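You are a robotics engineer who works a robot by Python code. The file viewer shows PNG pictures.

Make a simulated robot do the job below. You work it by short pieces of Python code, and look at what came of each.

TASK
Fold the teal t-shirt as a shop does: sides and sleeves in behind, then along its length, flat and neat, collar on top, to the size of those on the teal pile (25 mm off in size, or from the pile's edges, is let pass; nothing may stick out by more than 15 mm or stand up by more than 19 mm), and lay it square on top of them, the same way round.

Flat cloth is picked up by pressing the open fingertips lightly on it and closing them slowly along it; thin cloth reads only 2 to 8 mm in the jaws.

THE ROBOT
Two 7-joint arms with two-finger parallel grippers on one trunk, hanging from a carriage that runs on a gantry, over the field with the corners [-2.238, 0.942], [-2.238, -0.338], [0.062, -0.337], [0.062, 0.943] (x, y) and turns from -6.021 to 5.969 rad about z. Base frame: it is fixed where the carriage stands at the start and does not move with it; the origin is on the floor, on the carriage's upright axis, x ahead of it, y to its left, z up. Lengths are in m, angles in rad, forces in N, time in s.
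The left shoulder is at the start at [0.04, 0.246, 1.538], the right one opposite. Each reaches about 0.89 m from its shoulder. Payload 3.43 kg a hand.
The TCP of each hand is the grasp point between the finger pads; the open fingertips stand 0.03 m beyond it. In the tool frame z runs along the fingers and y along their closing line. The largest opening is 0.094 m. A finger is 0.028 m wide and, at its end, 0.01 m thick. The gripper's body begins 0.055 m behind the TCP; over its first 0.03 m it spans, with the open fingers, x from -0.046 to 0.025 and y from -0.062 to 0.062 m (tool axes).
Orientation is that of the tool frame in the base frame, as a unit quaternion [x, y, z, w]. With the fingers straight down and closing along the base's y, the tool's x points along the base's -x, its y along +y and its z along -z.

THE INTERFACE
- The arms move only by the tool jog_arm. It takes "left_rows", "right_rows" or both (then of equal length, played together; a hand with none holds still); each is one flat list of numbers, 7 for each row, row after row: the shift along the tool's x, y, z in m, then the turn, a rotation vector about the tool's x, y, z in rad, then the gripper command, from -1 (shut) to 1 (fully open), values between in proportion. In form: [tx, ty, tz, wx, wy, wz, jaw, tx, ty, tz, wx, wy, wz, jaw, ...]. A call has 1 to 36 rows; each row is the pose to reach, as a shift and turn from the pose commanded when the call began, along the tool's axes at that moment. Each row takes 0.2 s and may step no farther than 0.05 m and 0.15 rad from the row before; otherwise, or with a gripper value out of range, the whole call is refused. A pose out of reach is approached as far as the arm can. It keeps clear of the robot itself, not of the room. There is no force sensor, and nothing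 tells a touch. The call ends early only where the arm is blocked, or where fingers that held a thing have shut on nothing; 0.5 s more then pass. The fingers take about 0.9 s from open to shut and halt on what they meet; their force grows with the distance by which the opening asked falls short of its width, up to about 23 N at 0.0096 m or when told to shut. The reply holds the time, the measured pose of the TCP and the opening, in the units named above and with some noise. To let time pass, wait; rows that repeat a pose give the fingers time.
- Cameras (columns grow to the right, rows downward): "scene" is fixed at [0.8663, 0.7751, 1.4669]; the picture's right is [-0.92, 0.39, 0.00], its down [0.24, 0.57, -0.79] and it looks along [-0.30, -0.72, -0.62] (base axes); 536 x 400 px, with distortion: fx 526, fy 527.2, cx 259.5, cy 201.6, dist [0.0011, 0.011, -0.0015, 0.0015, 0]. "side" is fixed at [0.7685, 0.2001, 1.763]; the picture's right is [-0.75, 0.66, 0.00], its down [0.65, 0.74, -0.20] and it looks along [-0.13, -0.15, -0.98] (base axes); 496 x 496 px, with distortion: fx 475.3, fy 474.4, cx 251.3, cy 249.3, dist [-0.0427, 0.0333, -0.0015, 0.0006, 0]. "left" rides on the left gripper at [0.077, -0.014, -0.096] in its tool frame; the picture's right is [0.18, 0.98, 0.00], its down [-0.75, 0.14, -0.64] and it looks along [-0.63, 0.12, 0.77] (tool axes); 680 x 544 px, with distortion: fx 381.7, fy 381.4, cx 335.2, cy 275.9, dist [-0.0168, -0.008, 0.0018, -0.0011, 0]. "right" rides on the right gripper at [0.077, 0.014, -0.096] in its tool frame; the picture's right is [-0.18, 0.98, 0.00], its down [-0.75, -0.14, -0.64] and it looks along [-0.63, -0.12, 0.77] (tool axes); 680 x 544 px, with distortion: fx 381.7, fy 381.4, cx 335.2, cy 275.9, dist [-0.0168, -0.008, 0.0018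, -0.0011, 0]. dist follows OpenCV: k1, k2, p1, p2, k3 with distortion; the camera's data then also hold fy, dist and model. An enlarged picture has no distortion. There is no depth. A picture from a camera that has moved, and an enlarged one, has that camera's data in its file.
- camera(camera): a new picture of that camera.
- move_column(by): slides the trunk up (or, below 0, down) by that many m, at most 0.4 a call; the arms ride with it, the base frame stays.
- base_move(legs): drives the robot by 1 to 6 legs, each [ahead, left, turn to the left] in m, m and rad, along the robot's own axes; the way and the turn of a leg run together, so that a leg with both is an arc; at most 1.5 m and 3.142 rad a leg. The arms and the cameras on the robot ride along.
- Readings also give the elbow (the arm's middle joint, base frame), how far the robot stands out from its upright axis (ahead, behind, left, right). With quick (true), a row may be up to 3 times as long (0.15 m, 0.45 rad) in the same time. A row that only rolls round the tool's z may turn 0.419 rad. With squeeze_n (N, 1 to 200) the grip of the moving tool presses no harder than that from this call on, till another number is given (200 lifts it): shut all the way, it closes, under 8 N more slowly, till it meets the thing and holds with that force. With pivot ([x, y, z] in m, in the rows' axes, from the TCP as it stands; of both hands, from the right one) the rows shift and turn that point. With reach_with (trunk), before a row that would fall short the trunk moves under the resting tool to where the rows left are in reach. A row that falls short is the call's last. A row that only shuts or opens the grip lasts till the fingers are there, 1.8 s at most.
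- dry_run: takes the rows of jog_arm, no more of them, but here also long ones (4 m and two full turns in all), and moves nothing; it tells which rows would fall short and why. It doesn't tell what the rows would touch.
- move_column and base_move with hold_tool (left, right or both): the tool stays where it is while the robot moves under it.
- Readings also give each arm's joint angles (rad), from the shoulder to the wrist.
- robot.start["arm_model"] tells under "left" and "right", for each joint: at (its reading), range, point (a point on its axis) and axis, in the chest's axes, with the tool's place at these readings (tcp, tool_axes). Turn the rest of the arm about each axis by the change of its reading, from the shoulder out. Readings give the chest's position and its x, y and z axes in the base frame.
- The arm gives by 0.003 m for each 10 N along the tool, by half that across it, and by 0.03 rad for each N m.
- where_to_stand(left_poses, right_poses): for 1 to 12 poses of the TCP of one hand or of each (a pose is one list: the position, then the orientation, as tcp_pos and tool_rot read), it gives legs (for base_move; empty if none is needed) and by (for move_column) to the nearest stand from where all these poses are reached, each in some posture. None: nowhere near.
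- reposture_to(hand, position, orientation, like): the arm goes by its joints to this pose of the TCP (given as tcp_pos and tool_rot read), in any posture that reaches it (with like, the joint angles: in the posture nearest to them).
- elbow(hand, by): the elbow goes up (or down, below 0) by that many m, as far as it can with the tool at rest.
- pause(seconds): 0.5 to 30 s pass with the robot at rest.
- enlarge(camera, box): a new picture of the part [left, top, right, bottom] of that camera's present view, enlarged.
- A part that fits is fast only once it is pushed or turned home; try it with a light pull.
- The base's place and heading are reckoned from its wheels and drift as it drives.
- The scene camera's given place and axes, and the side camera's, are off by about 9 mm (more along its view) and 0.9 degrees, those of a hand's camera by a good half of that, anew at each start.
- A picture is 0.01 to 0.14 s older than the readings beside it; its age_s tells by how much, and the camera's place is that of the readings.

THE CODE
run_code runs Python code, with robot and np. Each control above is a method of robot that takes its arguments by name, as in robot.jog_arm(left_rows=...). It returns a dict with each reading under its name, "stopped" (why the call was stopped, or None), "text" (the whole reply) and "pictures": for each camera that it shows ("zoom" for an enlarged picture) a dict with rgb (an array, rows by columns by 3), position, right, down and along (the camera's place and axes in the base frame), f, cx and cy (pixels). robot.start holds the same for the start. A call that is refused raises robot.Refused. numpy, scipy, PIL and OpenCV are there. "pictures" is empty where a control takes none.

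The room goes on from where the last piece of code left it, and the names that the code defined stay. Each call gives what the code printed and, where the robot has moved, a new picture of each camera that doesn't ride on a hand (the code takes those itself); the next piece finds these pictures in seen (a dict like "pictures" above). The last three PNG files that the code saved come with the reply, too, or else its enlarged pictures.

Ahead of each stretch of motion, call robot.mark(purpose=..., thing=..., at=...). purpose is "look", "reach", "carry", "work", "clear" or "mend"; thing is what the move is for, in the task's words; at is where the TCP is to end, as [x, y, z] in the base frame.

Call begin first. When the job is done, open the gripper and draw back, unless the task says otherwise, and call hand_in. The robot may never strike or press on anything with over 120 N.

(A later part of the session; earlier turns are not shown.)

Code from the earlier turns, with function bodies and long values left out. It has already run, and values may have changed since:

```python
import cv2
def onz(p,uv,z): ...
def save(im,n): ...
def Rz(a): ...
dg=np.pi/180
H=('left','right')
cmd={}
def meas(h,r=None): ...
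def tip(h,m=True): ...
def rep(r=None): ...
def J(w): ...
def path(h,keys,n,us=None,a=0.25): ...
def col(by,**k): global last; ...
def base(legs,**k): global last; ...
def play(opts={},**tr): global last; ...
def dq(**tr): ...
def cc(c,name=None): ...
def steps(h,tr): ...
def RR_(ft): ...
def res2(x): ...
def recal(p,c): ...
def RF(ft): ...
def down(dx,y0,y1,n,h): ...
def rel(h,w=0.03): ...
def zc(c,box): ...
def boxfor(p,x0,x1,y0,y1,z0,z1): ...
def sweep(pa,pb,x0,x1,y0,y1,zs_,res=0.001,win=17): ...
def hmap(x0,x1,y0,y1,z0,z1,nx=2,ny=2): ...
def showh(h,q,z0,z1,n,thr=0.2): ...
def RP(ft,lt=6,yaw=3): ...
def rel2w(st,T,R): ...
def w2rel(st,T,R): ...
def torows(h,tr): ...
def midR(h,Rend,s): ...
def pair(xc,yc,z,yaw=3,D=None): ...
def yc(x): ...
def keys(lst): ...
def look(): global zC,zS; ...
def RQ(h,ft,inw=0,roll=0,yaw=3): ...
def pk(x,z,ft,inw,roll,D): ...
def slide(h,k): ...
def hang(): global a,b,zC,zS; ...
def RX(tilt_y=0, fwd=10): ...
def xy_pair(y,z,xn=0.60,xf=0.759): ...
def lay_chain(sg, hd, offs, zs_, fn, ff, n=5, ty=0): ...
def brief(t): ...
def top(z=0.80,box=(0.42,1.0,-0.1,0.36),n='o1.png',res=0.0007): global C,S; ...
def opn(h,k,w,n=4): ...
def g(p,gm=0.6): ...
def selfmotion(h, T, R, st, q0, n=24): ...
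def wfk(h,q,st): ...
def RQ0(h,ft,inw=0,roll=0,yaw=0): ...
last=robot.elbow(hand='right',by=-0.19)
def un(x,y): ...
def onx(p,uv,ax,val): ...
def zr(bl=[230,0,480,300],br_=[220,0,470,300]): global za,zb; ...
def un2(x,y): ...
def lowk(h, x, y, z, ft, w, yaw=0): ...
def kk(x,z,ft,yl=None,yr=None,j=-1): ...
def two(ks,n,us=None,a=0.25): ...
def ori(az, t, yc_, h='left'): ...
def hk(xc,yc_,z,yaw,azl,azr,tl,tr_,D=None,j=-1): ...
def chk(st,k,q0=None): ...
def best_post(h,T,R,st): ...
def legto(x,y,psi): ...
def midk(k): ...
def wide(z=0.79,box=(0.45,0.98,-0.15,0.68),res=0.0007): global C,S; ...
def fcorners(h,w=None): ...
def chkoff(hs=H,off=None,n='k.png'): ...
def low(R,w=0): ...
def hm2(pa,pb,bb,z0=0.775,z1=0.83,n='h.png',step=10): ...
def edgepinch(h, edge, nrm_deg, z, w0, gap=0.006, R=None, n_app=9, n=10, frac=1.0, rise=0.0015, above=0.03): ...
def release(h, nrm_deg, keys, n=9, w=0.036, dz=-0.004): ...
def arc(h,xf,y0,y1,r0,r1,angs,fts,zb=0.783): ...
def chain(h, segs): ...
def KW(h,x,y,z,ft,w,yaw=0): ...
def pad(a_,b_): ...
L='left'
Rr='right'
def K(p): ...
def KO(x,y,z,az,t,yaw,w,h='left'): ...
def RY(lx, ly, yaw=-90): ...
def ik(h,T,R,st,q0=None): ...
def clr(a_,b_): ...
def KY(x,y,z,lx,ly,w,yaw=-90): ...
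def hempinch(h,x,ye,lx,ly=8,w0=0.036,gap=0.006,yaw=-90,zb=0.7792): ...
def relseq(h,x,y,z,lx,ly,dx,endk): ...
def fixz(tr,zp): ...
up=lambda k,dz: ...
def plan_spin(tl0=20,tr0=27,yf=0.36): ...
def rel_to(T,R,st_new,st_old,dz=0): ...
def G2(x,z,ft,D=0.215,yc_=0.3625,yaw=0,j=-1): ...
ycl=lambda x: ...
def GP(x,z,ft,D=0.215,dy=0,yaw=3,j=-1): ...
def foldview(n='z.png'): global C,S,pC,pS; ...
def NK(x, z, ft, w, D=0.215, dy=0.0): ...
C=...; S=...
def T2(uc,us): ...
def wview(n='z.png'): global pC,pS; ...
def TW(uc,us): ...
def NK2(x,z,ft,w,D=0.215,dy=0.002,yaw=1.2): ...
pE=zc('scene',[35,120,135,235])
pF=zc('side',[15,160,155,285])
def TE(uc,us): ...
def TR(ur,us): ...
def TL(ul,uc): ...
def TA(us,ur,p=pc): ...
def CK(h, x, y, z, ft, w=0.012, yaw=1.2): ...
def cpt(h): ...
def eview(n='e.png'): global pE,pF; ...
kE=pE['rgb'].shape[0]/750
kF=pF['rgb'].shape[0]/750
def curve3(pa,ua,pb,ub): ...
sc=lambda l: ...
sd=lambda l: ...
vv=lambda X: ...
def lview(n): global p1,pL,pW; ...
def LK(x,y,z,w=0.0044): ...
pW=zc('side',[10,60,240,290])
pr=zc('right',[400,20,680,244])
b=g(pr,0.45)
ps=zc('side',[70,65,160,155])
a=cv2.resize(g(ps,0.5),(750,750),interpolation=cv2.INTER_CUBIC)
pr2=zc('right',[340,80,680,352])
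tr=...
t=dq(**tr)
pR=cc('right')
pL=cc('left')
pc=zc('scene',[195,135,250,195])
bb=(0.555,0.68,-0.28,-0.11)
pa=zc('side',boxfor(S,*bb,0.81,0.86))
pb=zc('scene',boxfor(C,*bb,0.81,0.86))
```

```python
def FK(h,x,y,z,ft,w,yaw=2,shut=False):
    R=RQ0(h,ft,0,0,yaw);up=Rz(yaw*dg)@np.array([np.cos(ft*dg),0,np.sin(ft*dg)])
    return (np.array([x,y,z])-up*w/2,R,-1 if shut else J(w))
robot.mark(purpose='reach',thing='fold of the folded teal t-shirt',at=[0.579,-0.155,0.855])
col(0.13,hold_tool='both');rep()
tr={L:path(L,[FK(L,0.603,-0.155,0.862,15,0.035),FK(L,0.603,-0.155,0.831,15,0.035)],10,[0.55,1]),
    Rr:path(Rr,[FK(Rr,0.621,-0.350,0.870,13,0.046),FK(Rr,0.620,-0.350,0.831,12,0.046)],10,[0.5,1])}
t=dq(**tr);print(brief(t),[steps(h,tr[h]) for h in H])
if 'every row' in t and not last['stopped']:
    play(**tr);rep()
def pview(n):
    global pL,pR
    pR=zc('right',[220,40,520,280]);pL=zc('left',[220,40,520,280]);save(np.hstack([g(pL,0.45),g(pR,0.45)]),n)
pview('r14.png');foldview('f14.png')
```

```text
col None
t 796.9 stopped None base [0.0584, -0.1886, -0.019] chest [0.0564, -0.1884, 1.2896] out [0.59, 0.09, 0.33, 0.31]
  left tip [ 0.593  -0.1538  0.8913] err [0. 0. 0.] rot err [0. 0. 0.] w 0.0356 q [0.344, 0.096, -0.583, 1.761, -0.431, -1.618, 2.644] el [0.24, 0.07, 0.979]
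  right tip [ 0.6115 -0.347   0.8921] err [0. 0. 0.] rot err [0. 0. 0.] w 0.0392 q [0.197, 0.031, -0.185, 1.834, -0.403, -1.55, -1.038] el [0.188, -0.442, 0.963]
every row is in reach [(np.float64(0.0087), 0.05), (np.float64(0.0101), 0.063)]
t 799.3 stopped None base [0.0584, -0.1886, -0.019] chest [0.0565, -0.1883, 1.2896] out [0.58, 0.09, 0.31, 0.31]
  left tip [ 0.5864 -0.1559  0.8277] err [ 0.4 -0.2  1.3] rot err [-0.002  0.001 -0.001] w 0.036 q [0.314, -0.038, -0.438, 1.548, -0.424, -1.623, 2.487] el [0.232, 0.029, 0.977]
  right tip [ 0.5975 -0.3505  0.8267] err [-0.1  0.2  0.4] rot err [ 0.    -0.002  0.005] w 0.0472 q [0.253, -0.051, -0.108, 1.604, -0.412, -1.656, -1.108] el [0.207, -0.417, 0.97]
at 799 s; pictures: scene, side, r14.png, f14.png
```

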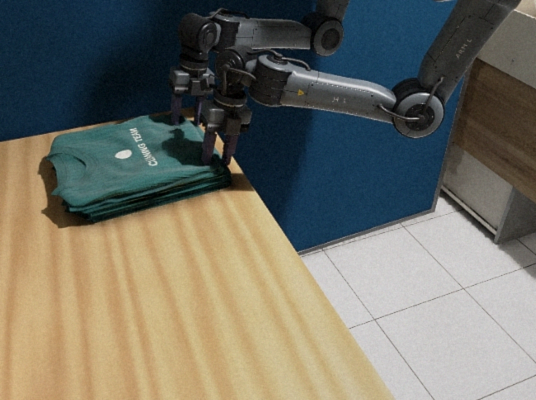

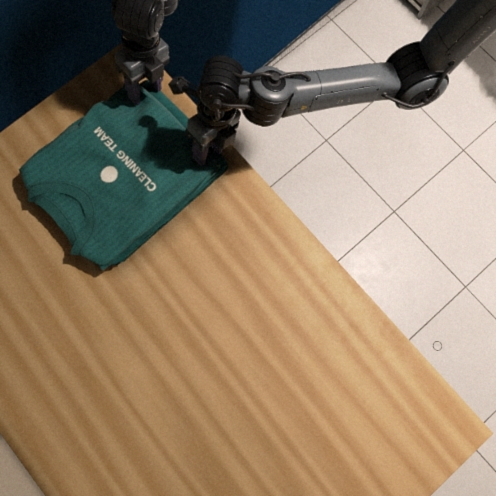

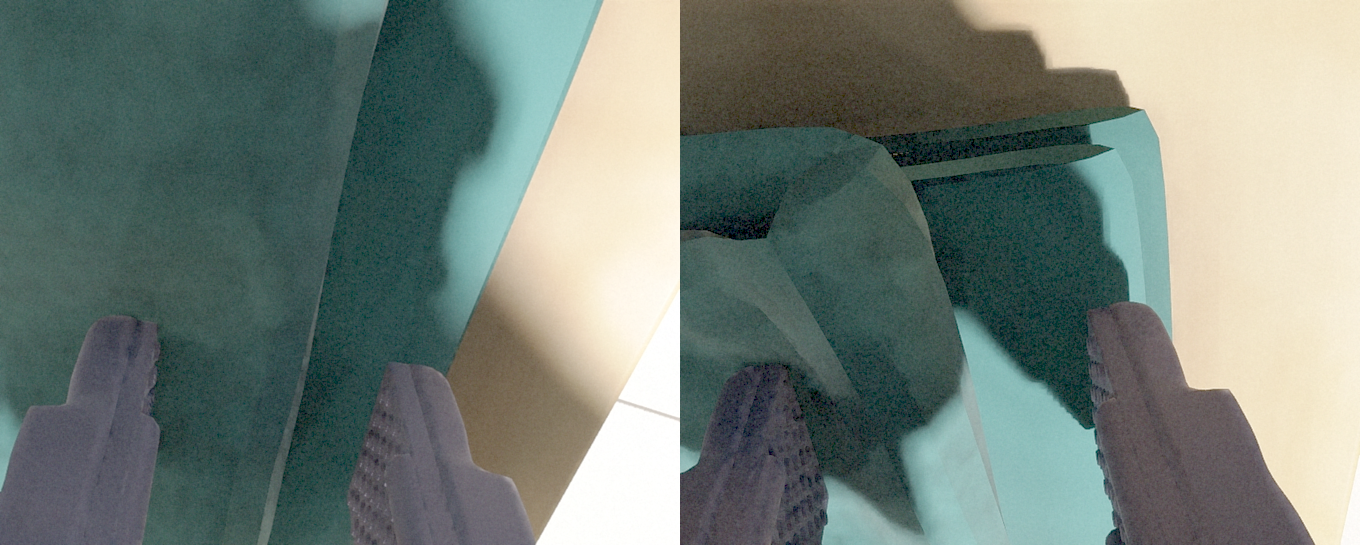

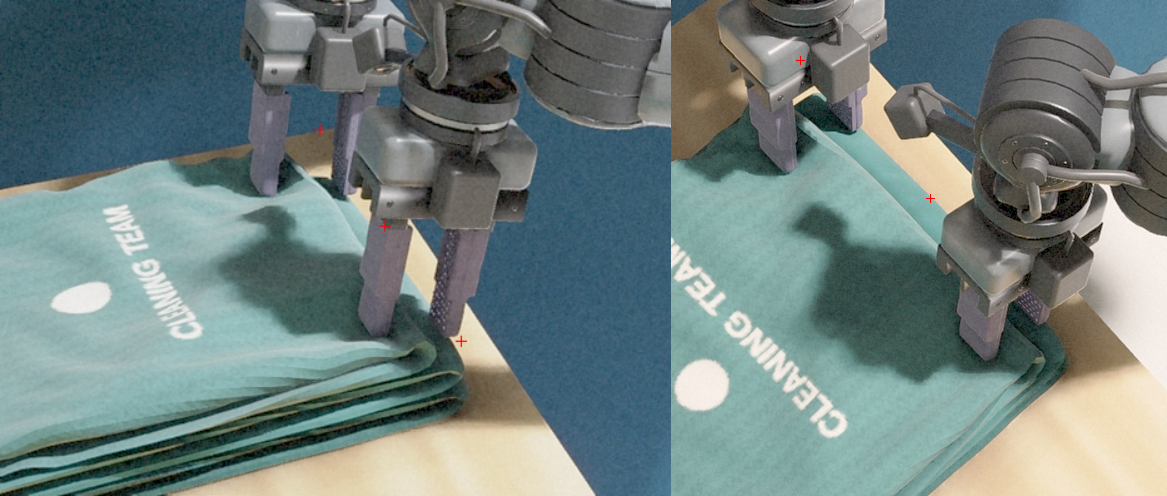

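```python
fts=[15,17,20,24,28,32,35,36,36,36,36]
wl=[0.034,0.031,0.028,0.024,0.020,0.017,0.014,0.011,0.011,0.011,0.011]
wr=[0.044,0.039,0.033,0.027,0.022,0.018,0.014,0.011,0.011,0.011,0.011]
ftr=[12,14,17,21,26,31,35,36,36,36,36]
tr={L:[FK(L,0.603,-0.155,0.832,f,w,2,i>=7) for i,(f,w) in enumerate(zip(fts,wl))],
    Rr:[FK(Rr,0.619,-0.350,0.8315,f,w,2,i>=7) for i,(f,w) in enumerate(zip(ftr,wr))]}
t=dq(**tr);print(brief(t),[steps(h,tr[h]) for h in H])
if 'every row' in t:
    robot.mark(purpose='reach',thing='fold of the folded teal t-shirt',at=[0.581,-0.155,0.853])
    play(**tr);rep()
pview('r15.png');foldview('f15.png')
pc=zc('scene',[185,125,250,195]);save(cv2.resize(g(pc,0.5),None,fx=1.6,fy=1.6,interpolation=cv2.INTER_CUBIC),'c15.png')
```

```text
every row is in reach [(np.float64(0.0012), 0.07), (np.float64(0.0017), 0.087)]
t 802.1 stopped None base [0.0584, -0.1886, -0.019] chest [0.0564, -0.1886, 1.2896] out [0.57, 0.09, 0.4, 0.41]
  left tip [ 0.5983 -0.1553  0.8305] err [-0.1 -0.2  1.8] rot err [-0.001  0.004  0.004] w 0.0072 q [0.445, 0.318, -0.99, 1.689, -0.01, -1.354, 2.649] el [0.26, 0.135, 0.999]
  right tip [ 0.6136 -0.3503  0.8305] err [-1.  -0.1  2.2] rot err [ 0.    -0.004  0.001] w 0.009 q [0.145, 0.298, -0.456, 1.78, -0.15, -1.194, -0.937] el [0.165, -0.523, 0.969]
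at 803 s; pictures: scene, side, r15.png, f15.png, c15.png
```

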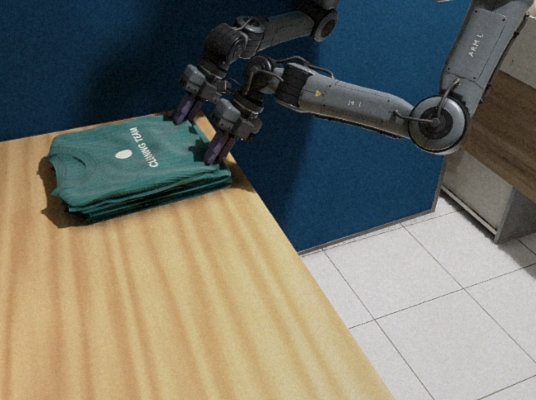

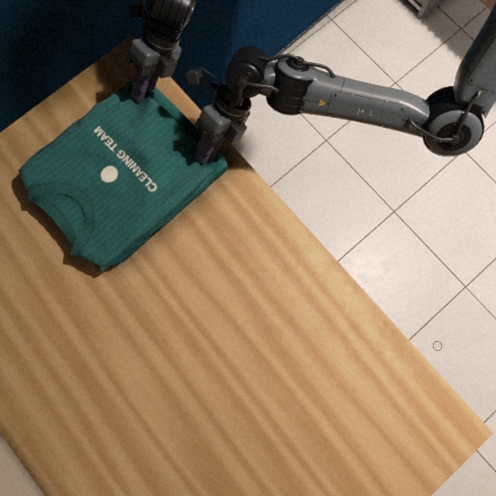

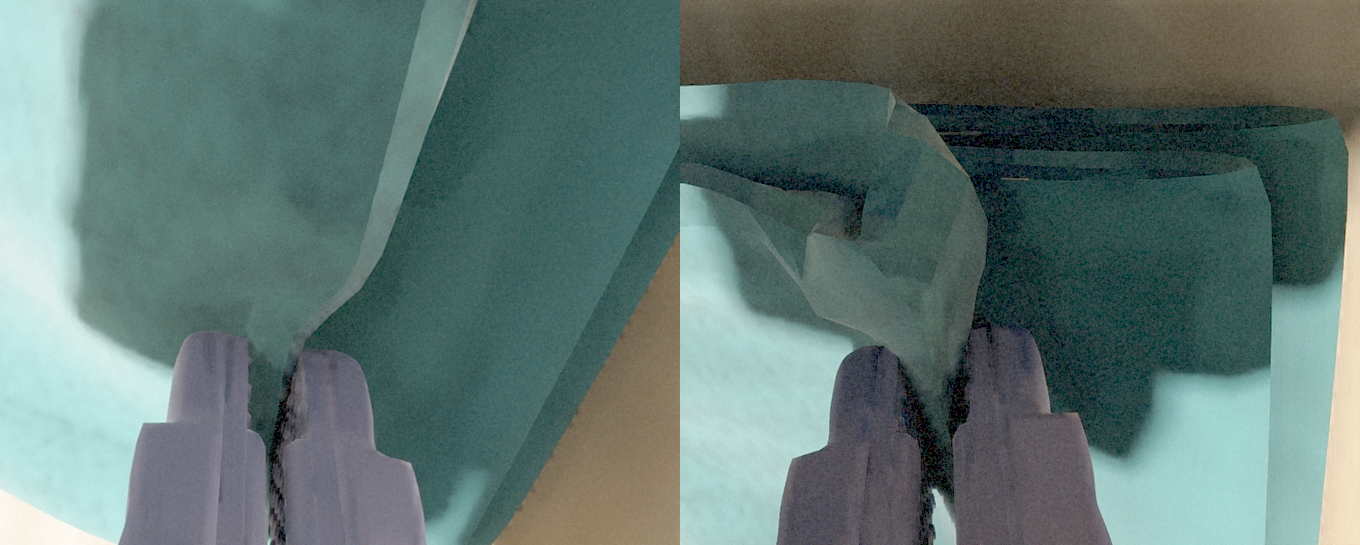

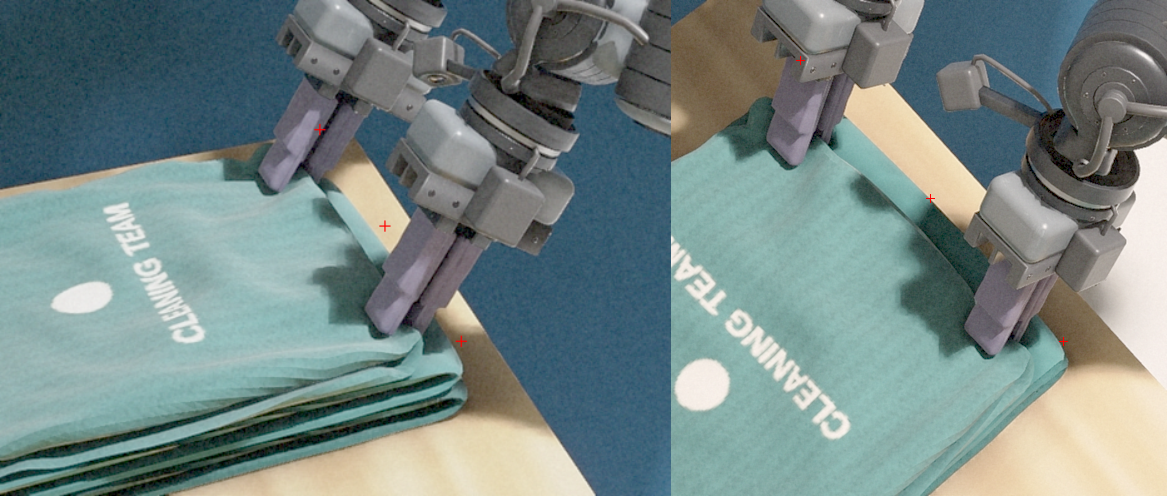

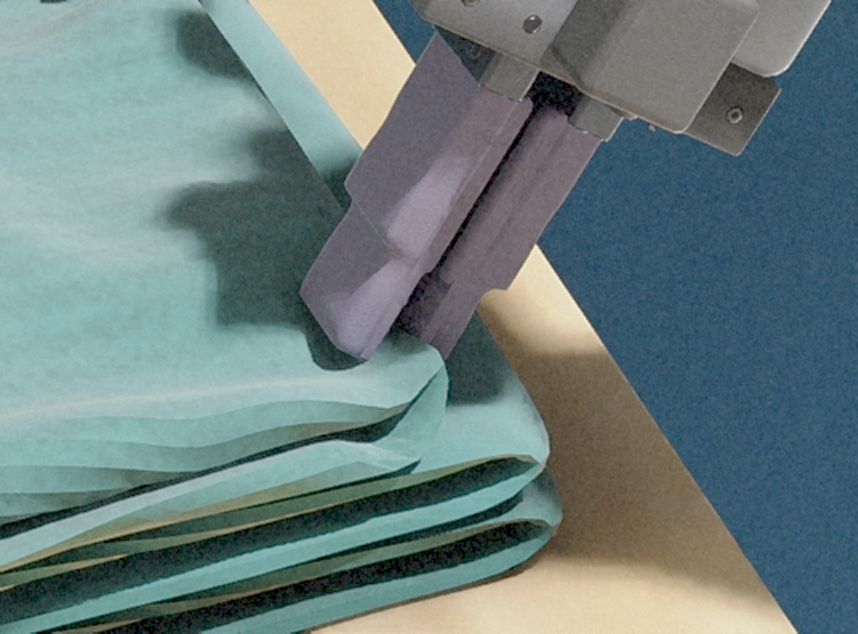

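```python
print(last['text'][:900])
robot.mark(purpose='work',thing='folded teal t-shirt, pulled back to the edge of the pile',at=[0.562,-0.155,0.86])
base([legto(0.0,-0.125,-0.019)],hold_tool='both');rep()
foldview('f16.png')
```

```text
time: 802.1
left_tcp_pos: [0.5808, -0.156, 0.8548]
left_tool_rot: [0.686, -0.66, 0.213, -0.221]
left_grip_width: 0.0072
left_joint angles: [0.445, 0.318, -0.99, 1.689, -0.01, -1.354, 2.649]
left_elbow: [0.26, 0.135, 0.999]
right_tcp_pos: [0.5959, -0.3509, 0.8547]
right_tool_rot: [0.684, -0.66, 0.216, -0.224]
right_grip_width: 0.009
right_joint angles: [0.145, 0.298, -0.456, 1.78, -0.15, -1.194, -0.937]
right_elbow: [0.165, -0.523, 0.969]
left joints allow a turn about the tool's z of: [6.283, -1.745]
right joints allow a turn about the tool's z of: [1.745, -4.189]
trunk travel left (down, up): [-0.443, 0.338]
robot x, y, heading: [0.0584, -0.1886, -0.019]
stands out: [0.57, 0.09, 0.4, 0.41]
chest position: [0.0564, -0.1886, 1.2896]
chest axes: [[0.9998, -0.0179, 0.0], [0.0179, 0.9998, -0.0002], [0.0, 0.0002, 1.0]]
base None
t 805.3 stopped None base [0.001, -0.1242, -0.021] chest [-0.0015, -0.1257, 1.2896] out [0.63, 0.09, 0.33, 0.39]
  left tip [ 0.5991 -0.1563  0.8303] err [0. 0. 0.] rot err [0. 0. 0.] w 0.0072 q [0.583, 0.094, -0.995, 1.36, 0.003, -1.288, 2.611] el [0.244, 0.122, 1.015]
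  right tip [ 0.6146 -0.3512  0.8309] err [0. 0. 0.] rot err [0. 0. 0.] w 0.0086 q [0.236, 0.239, -0.227, 1.593, -0.36, -1.112, -0.984] el [0.139, -0.448, 0.975]
at 806 s; pictures: scene, side, f16.png
```

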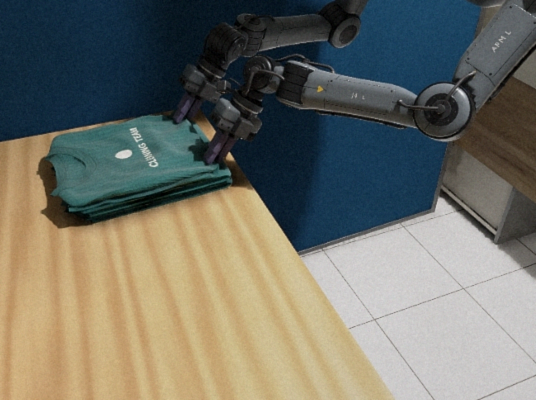

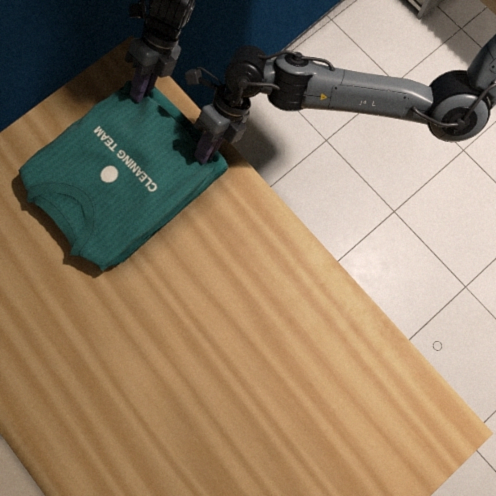

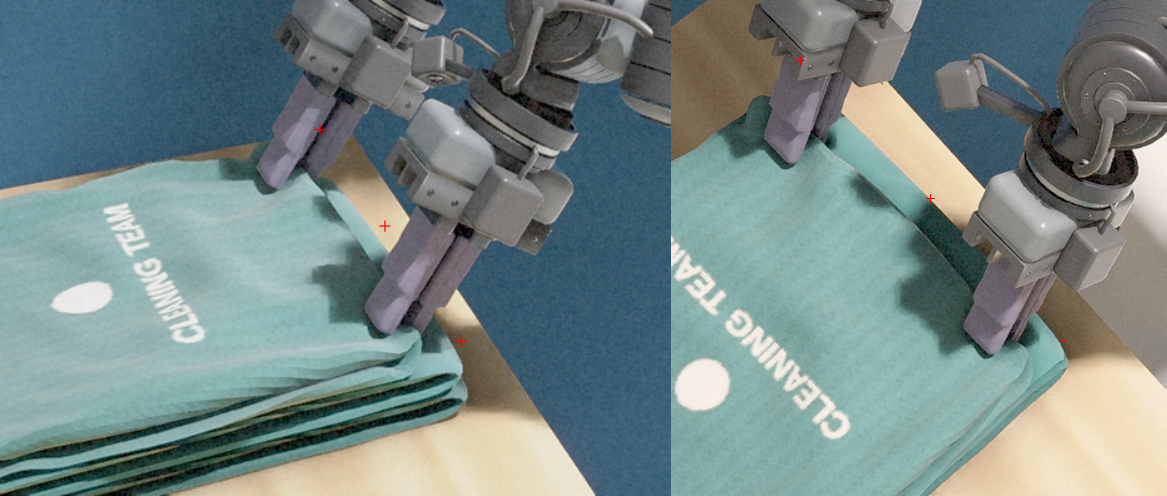

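```python
eview('e16.png')
def shiftk(h,d,j=-1): return (tip(h,False)+np.array(d),cmd[h][1],j)
tr={L:path(L,[shiftk(L,(-0.002,0,0.008)),shiftk(L,(-0.013,0.002,0.011))],7),Rr:path(Rr,[shiftk(Rr,(-0.002,0,0.008)),shiftk(Rr,(-0.017,0.001,0.011))],7)}
t=dq(**tr);print(brief(t))
if 'every row' in t:
    play(**tr);rep()
eview('e17.png');wview('z17.png')
```

```text
every row is in reach
t 807.4 stopped None base [0.001, -0.1241, -0.021] chest [-0.0018, -0.1252, 1.2896] out [0.62, 0.09, 0.34, 0.39]
  left tip [ 0.5859 -0.1535  0.8413] err [-0.2  0.8  0. ] rot err [-0. -0. -0.] w 0.0068 q [0.565, 0.119, -0.998, 1.44, 0.014, -1.335, 2.606] el [0.239, 0.131, 1.012]
  right tip [ 0.5975 -0.3495  0.8419] err [-0.1  0.7  0. ] rot err [ 0.    -0.    -0.001] w 0.0086 q [0.19, 0.239, -0.202, 1.679, -0.391, -1.155, -0.967] el [0.125, -0.448, 0.971]
at 808 s; pictures: scene, side, e16.png, e17.png, z17.png
```

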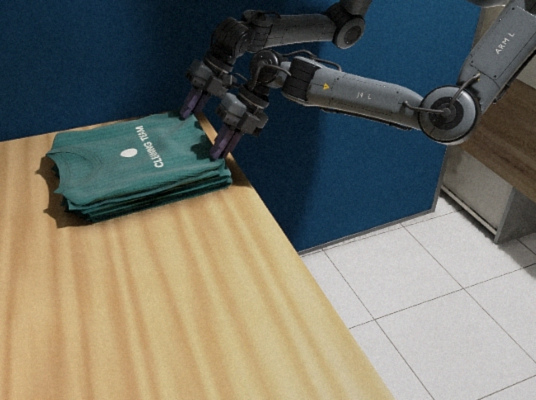

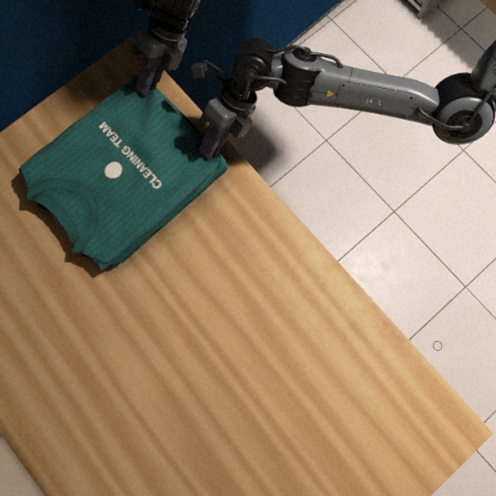

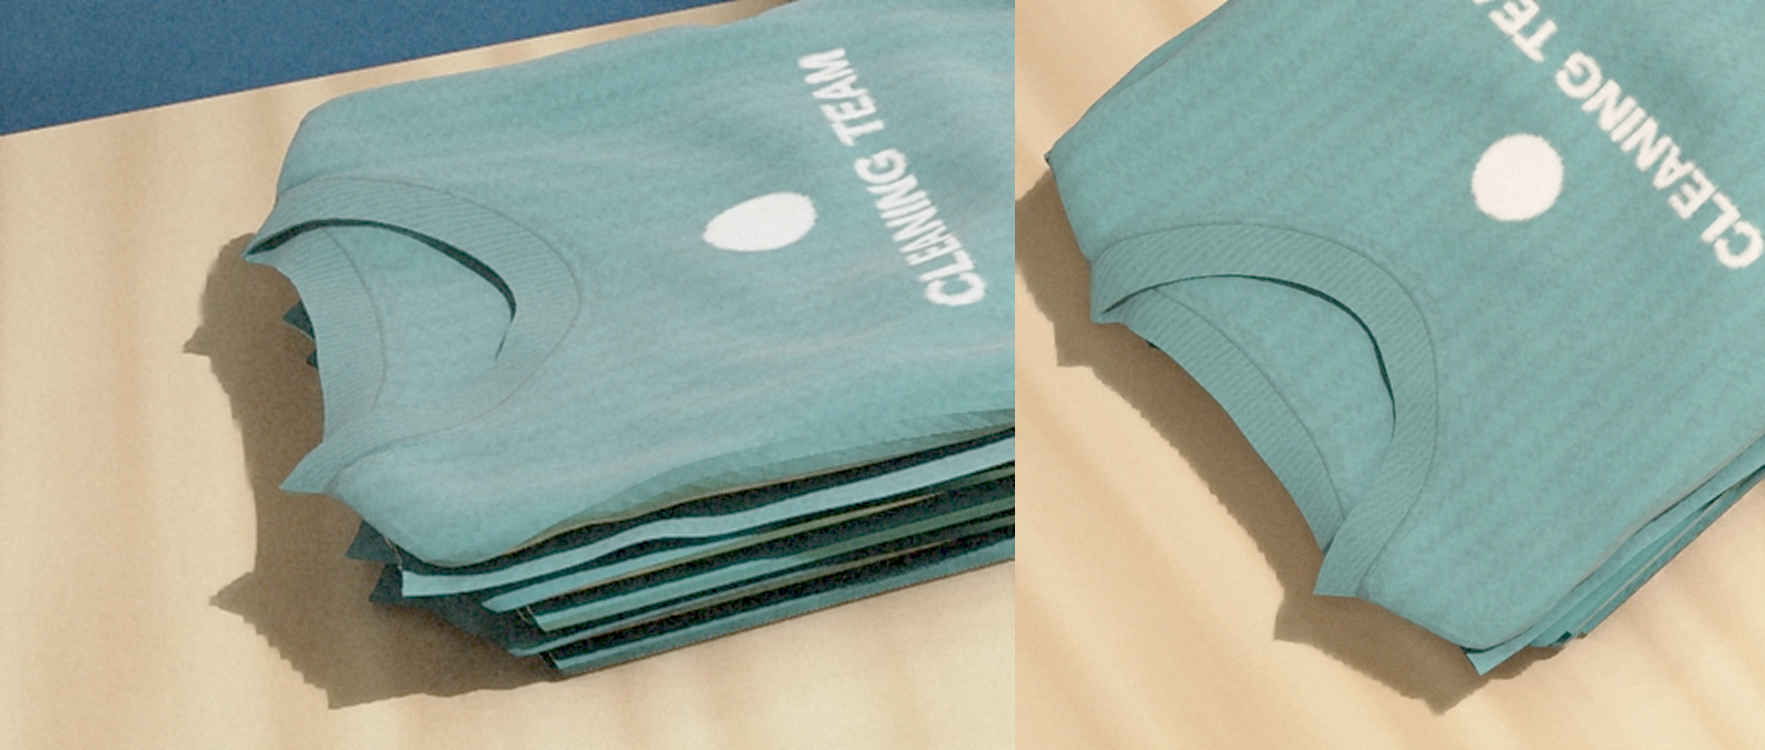

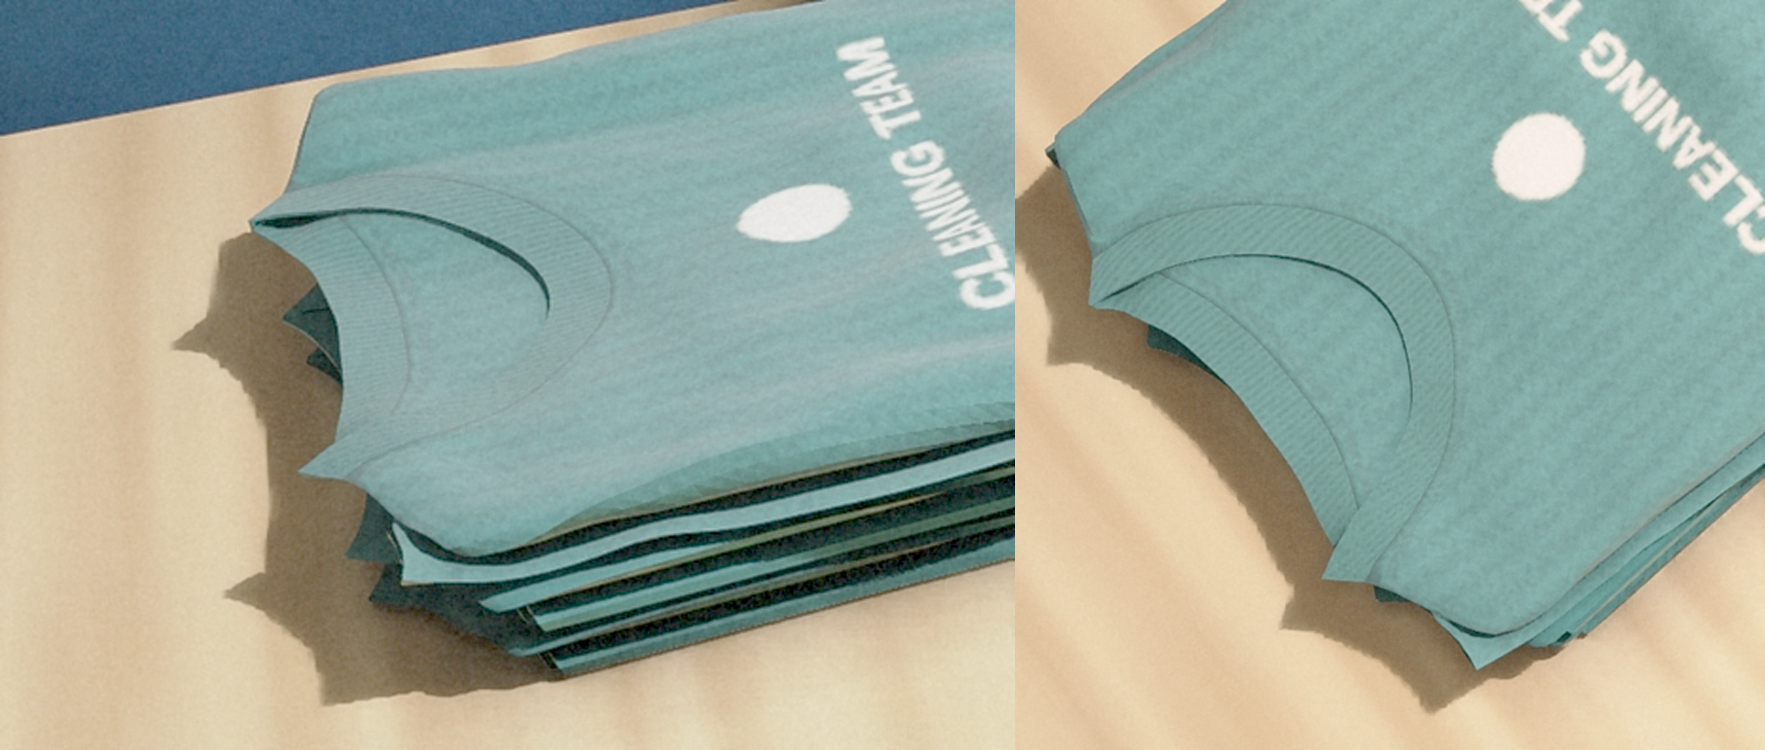

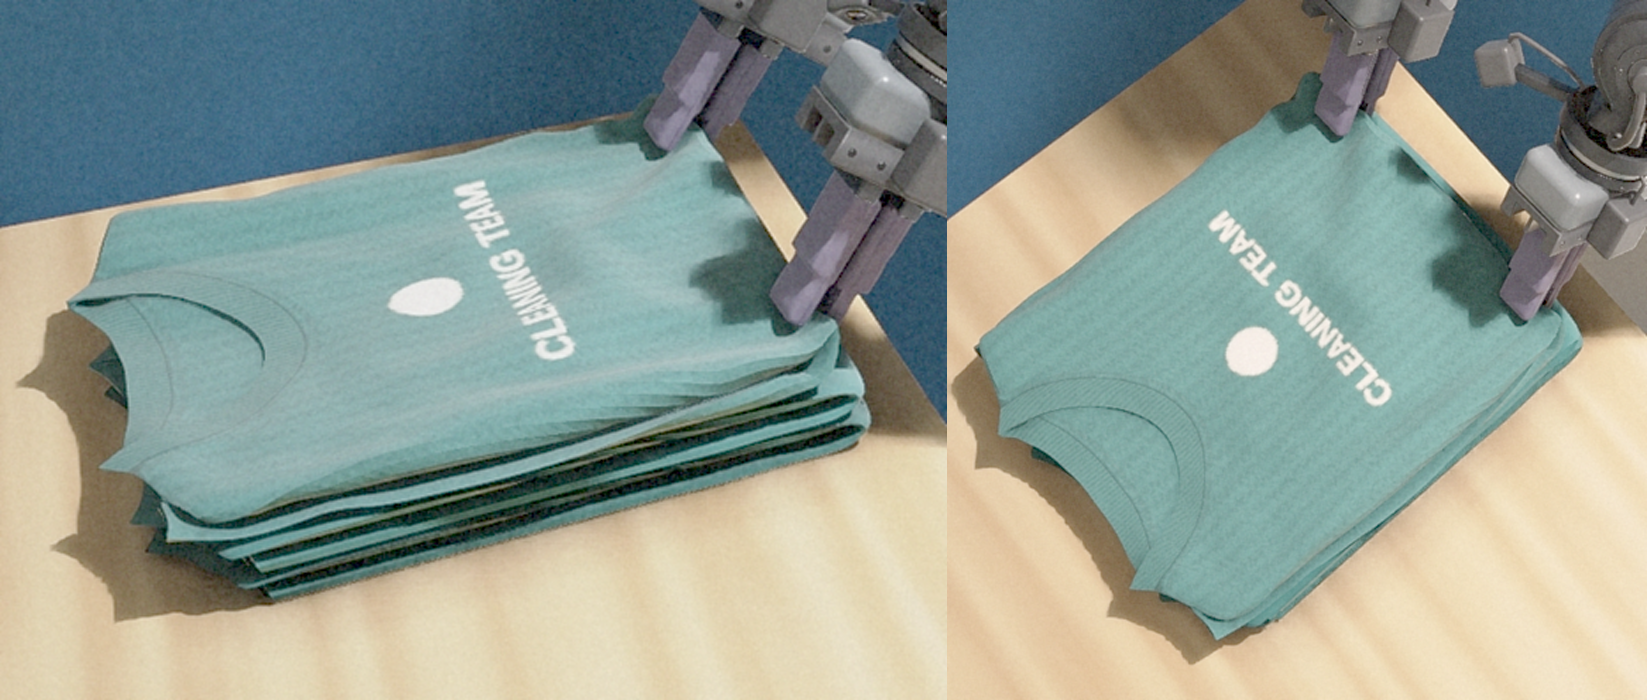

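```python
def fartip(h,m=False,w=None):
    P,R=meas(h) if m else cmd[h];T=P+0.03*R[:,2];u=R[:,1]*np.sign(R[0,1]);return T+u*(w or last[h+'_grip_width'])/2
print(fartip(L),fartip(Rr))
fl,fr=fartip(L),fartip(Rr)
tr={L:path(L,[FK(L,fl[0]-0.006,fl[1]+0.001,fl[2]+0.003,12,0.007,2,True)],8),Rr:path(Rr,[FK(Rr,fr[0]-0.008,fr[1]+0.001,fr[2]+0.003,12,0.0086,2,True)],8)}
t=dq(**tr);print(brief(t),[steps(h,tr[h]) for h in H])
if 'every row' in t:
    robot.mark(purpose='work',thing='folded teal t-shirt, pulled back to the edge of the pile',at=[0.573,-0.153,0.875])
    play(**tr);rep()
eview('e18.png');wview('z18.png');pview('r18.png')
```

```text
[ 0.58880706 -0.15417395  0.84327287] [ 0.60102344 -0.35003738  0.84447885]
every row is in reach [(np.float64(0.0018), 0.066), (np.float64(0.0018), 0.067)]
t 810.1 stopped None base [0.001, -0.1241, -0.021] chest [-0.0017, -0.1252, 1.2896] out [0.62, 0.09, 0.31, 0.32]
  left tip [ 0.5792 -0.1531  0.8458] err [-0.3  0.2  0.2] rot err [ 0.001 -0.002 -0.001] w 0.0065 q [0.534, -0.175, -0.494, 1.23, -0.197, -1.602, 2.339] el [0.234, 0.043, 1.019]
  right tip [ 0.5888 -0.3483  0.8468] err [-0.1  0.9  0.2] rot err [ 0.001 -0.002 -0.001] w 0.0083 q [0.415, -0.047, 0.094, 1.44, -0.634, -1.66, -1.072] el [0.199, -0.362, 0.992]
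at 810 s; pictures: scene, side, e18.png, z18.png, r18.png
```

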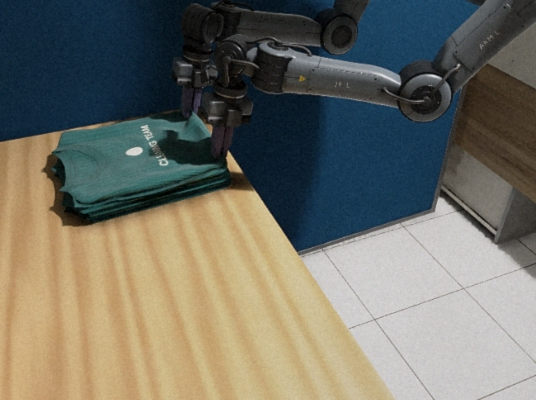

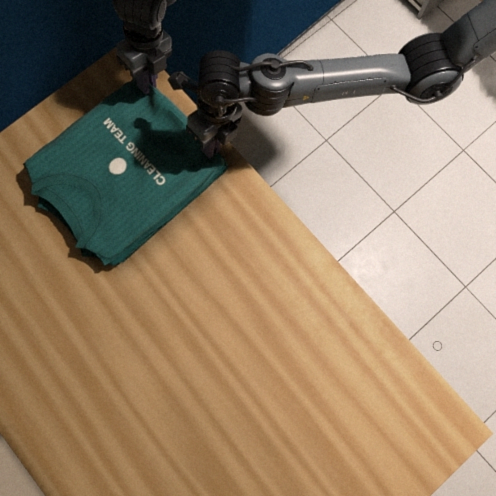

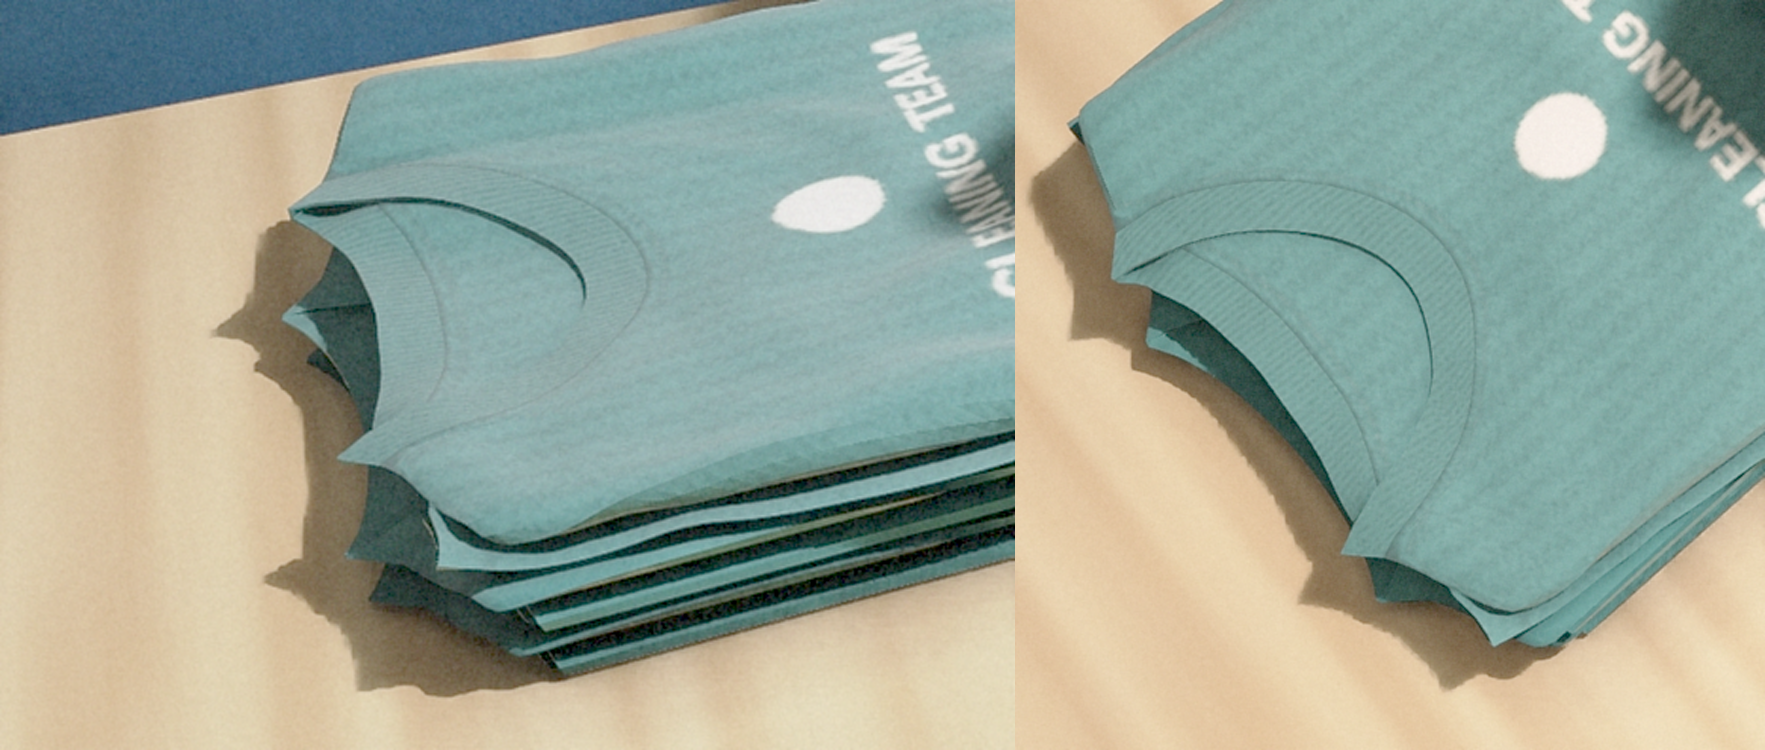

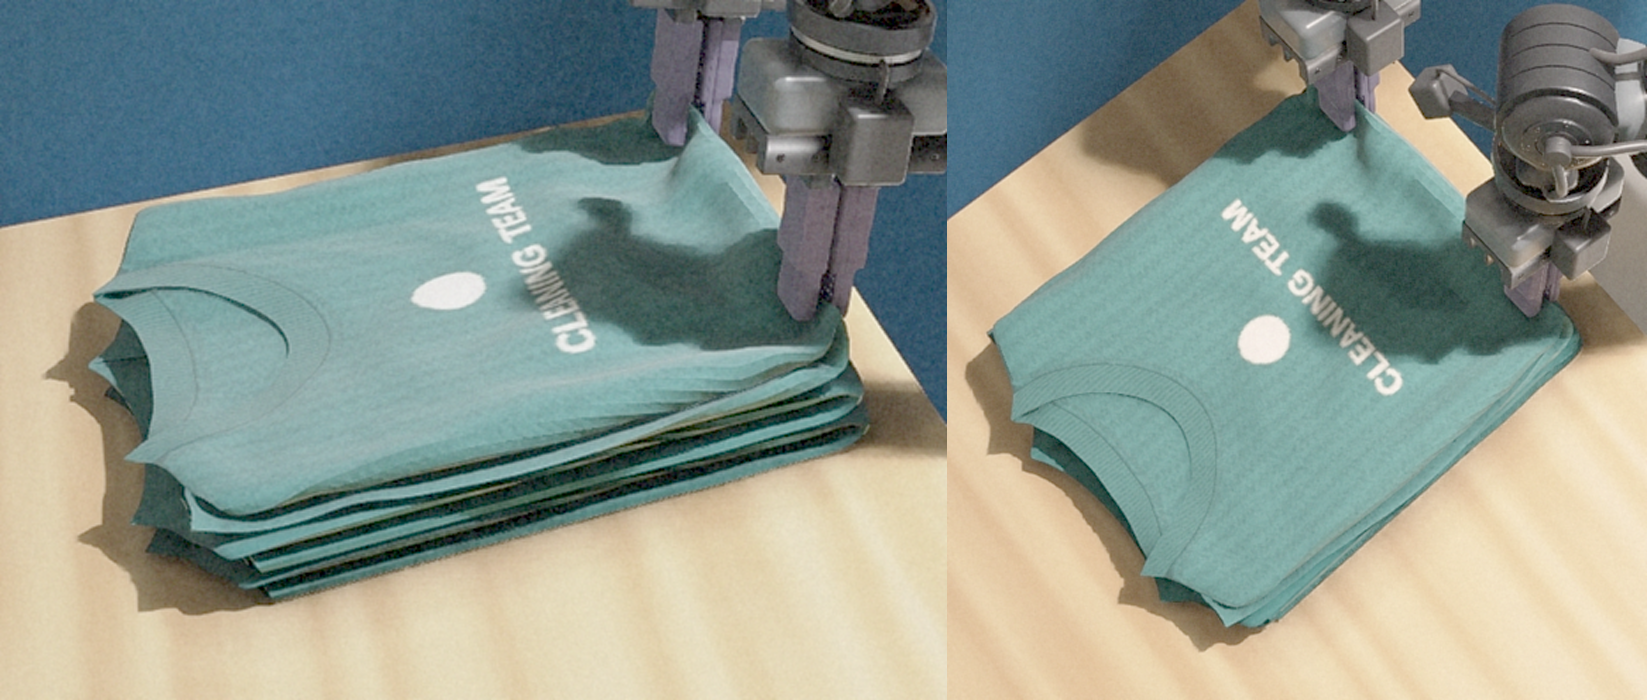

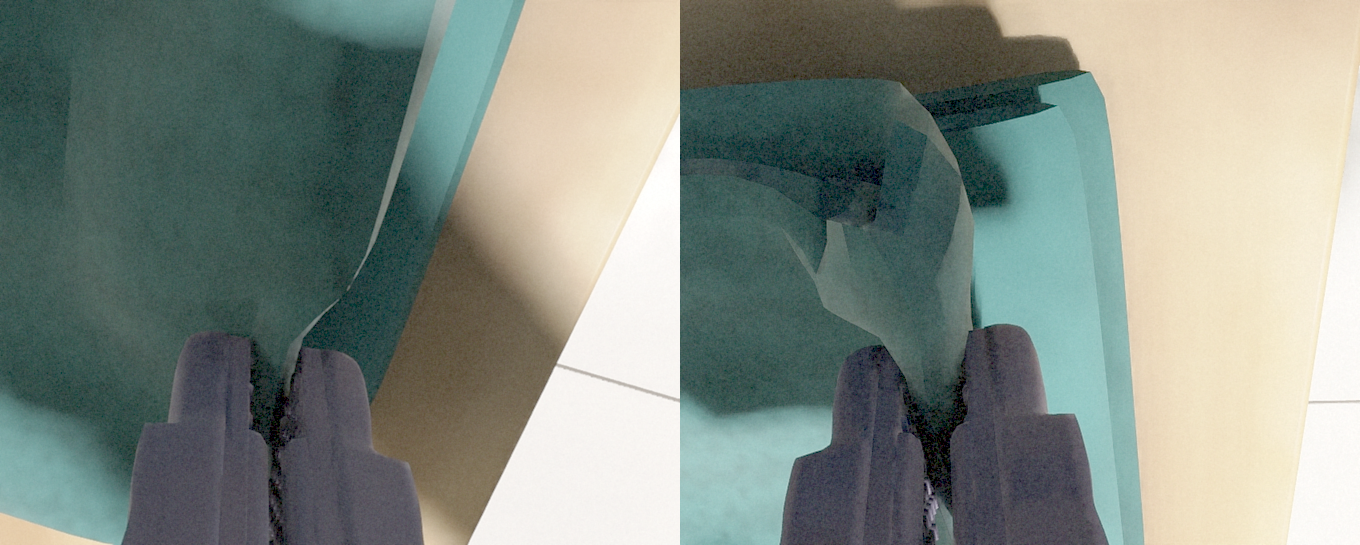

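```python
for nm,uc,us in (('pk Lcollar',(337,459),(1341,553)),('pk Rcollar',(288,213),(1112,277)),('pk Lhem',(438,570),(1497,646)),('pk Lsh',(492,541),(1512,609)),('pk Rsh',(357,86),(1082,106)),('p2 Lcollar',(345,555),(1376,601)),('p2 Rcollar',(281,319),(1145,345)),('p2 Lsh',(497,611),(1547,645))):
    print(nm,TE(uc,us))
print('R hem',onz(pF,[(np.array([1067,125])-[1015,0])*kF],0.821))
print('p1 collars',onz(pE,np.array([(368,600),(305,360)])*kE,0.784).round(4))
```

```text
pk Lcollar (array([ 0.9133, -0.1792,  0.8237]), array([0.0001, 0.0001]))
pk Rcollar (array([ 0.9147, -0.3287,  0.8268]), array([0.0004, 0.0004]))
pk Lhem (array([ 0.8902, -0.1099,  0.8235]), array([0.0008, 0.0008]))
pk Lsh (array([ 0.8749, -0.1171,  0.8248]), array([0.0009, 0.0009]))
pk Rsh (array([ 0.882 , -0.39  ,  0.8366]), array([0.0012, 0.0012]))
p2 Lcollar (array([ 0.9183, -0.1646,  0.7977]), array([0.0003, 0.0003]))
p2 Rcollar (array([ 0.926 , -0.3136,  0.7952]), array([0.0008, 0.0008]))
p2 Lsh (array([ 0.8767, -0.1018,  0.8097]), array([0.0008, 0.0008]))
R hem [[ 0.89209115 -0.39697627  0.821     ]]
p1 collars [[ 0.9147 -0.1572  0.784 ]
 [ 0.9207 -0.3022  0.784 ]]
at 810 s; pictures: none, as the robot has not moved
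```

```python
fl,fr=fartip(L),fartip(Rr);print(fl,fr)
X={L:(fl[0]-0.003,fl[1]),Rr:(fr[0]-0.004,fr[1])};W={L:0.007,Rr:0.0085}
trd={h:path(h,[FK(h,X[h][0],X[h][1],0.833,14,W[h],2,True)],4) for h in H}
tro={h:[FK(h,X[h][0],X[h][1],z,14,w,2) for z,w in ((0.833,0.012),(0.8325,0.018),(0.832,0.025),(0.8315,0.032),(0.831,0.038),(0.831,0.042),(0.831,0.042))] for h in H}
tr={h:chain(h,[trd[h],tro[h],([FK(h,X[h][0]-0.001,X[h][1],0.86,15,0.042,2),FK(h,X[h][0]-0.008,X[h][1],0.895,18,0.03,2)],7)]) for h in H}
t=dq(**tr);print(brief(t),[steps(h,tr[h]) for h in H])
if 'every row' in t:
    robot.mark(purpose='clear',thing='fold of the folded teal t-shirt',at=[0.548,-0.153,0.919])
    play(**tr);rep()
wview('z19.png');pR=cc('right');pL=cc('left');save(np.hstack([g(pL,0.5),g(pR,0.5)]),'r19.png');foldview('f19.png')
```

```text
[ 0.58256267 -0.15318249  0.84622089] [ 0.5928768  -0.3490425   0.84744766]
every row is in reach [(np.float64(0.0116), 0.017), (np.float64(0.0116), 0.017)]
t 814.1 stopped None base [0.001, -0.1242, -0.021] chest [-0.0019, -0.1252, 1.2896] out [0.6, 0.09, 0.31, 0.32]
  left tip [ 0.5563 -0.1535  0.8904] err [-0.9  0.1  0. ] rot err [ 0.003  0.002 -0.   ] w 0.0317 q [0.473, -0.112, -0.592, 1.482, -0.148, -1.689, 2.367] el [0.217, 0.062, 1.003]
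  right tip [ 0.5663 -0.3491  0.8905] err [-0.3  0.5  0.1] rot err [0.    0.002 0.001] w 0.0317 q [0.325, -0.11, 0.148, 1.688, -0.677, -1.721, -1.096] el [0.171, -0.3419, 0.98]
at 814 s; pictures: scene, side, z19.png, r19.png, f19.png
```

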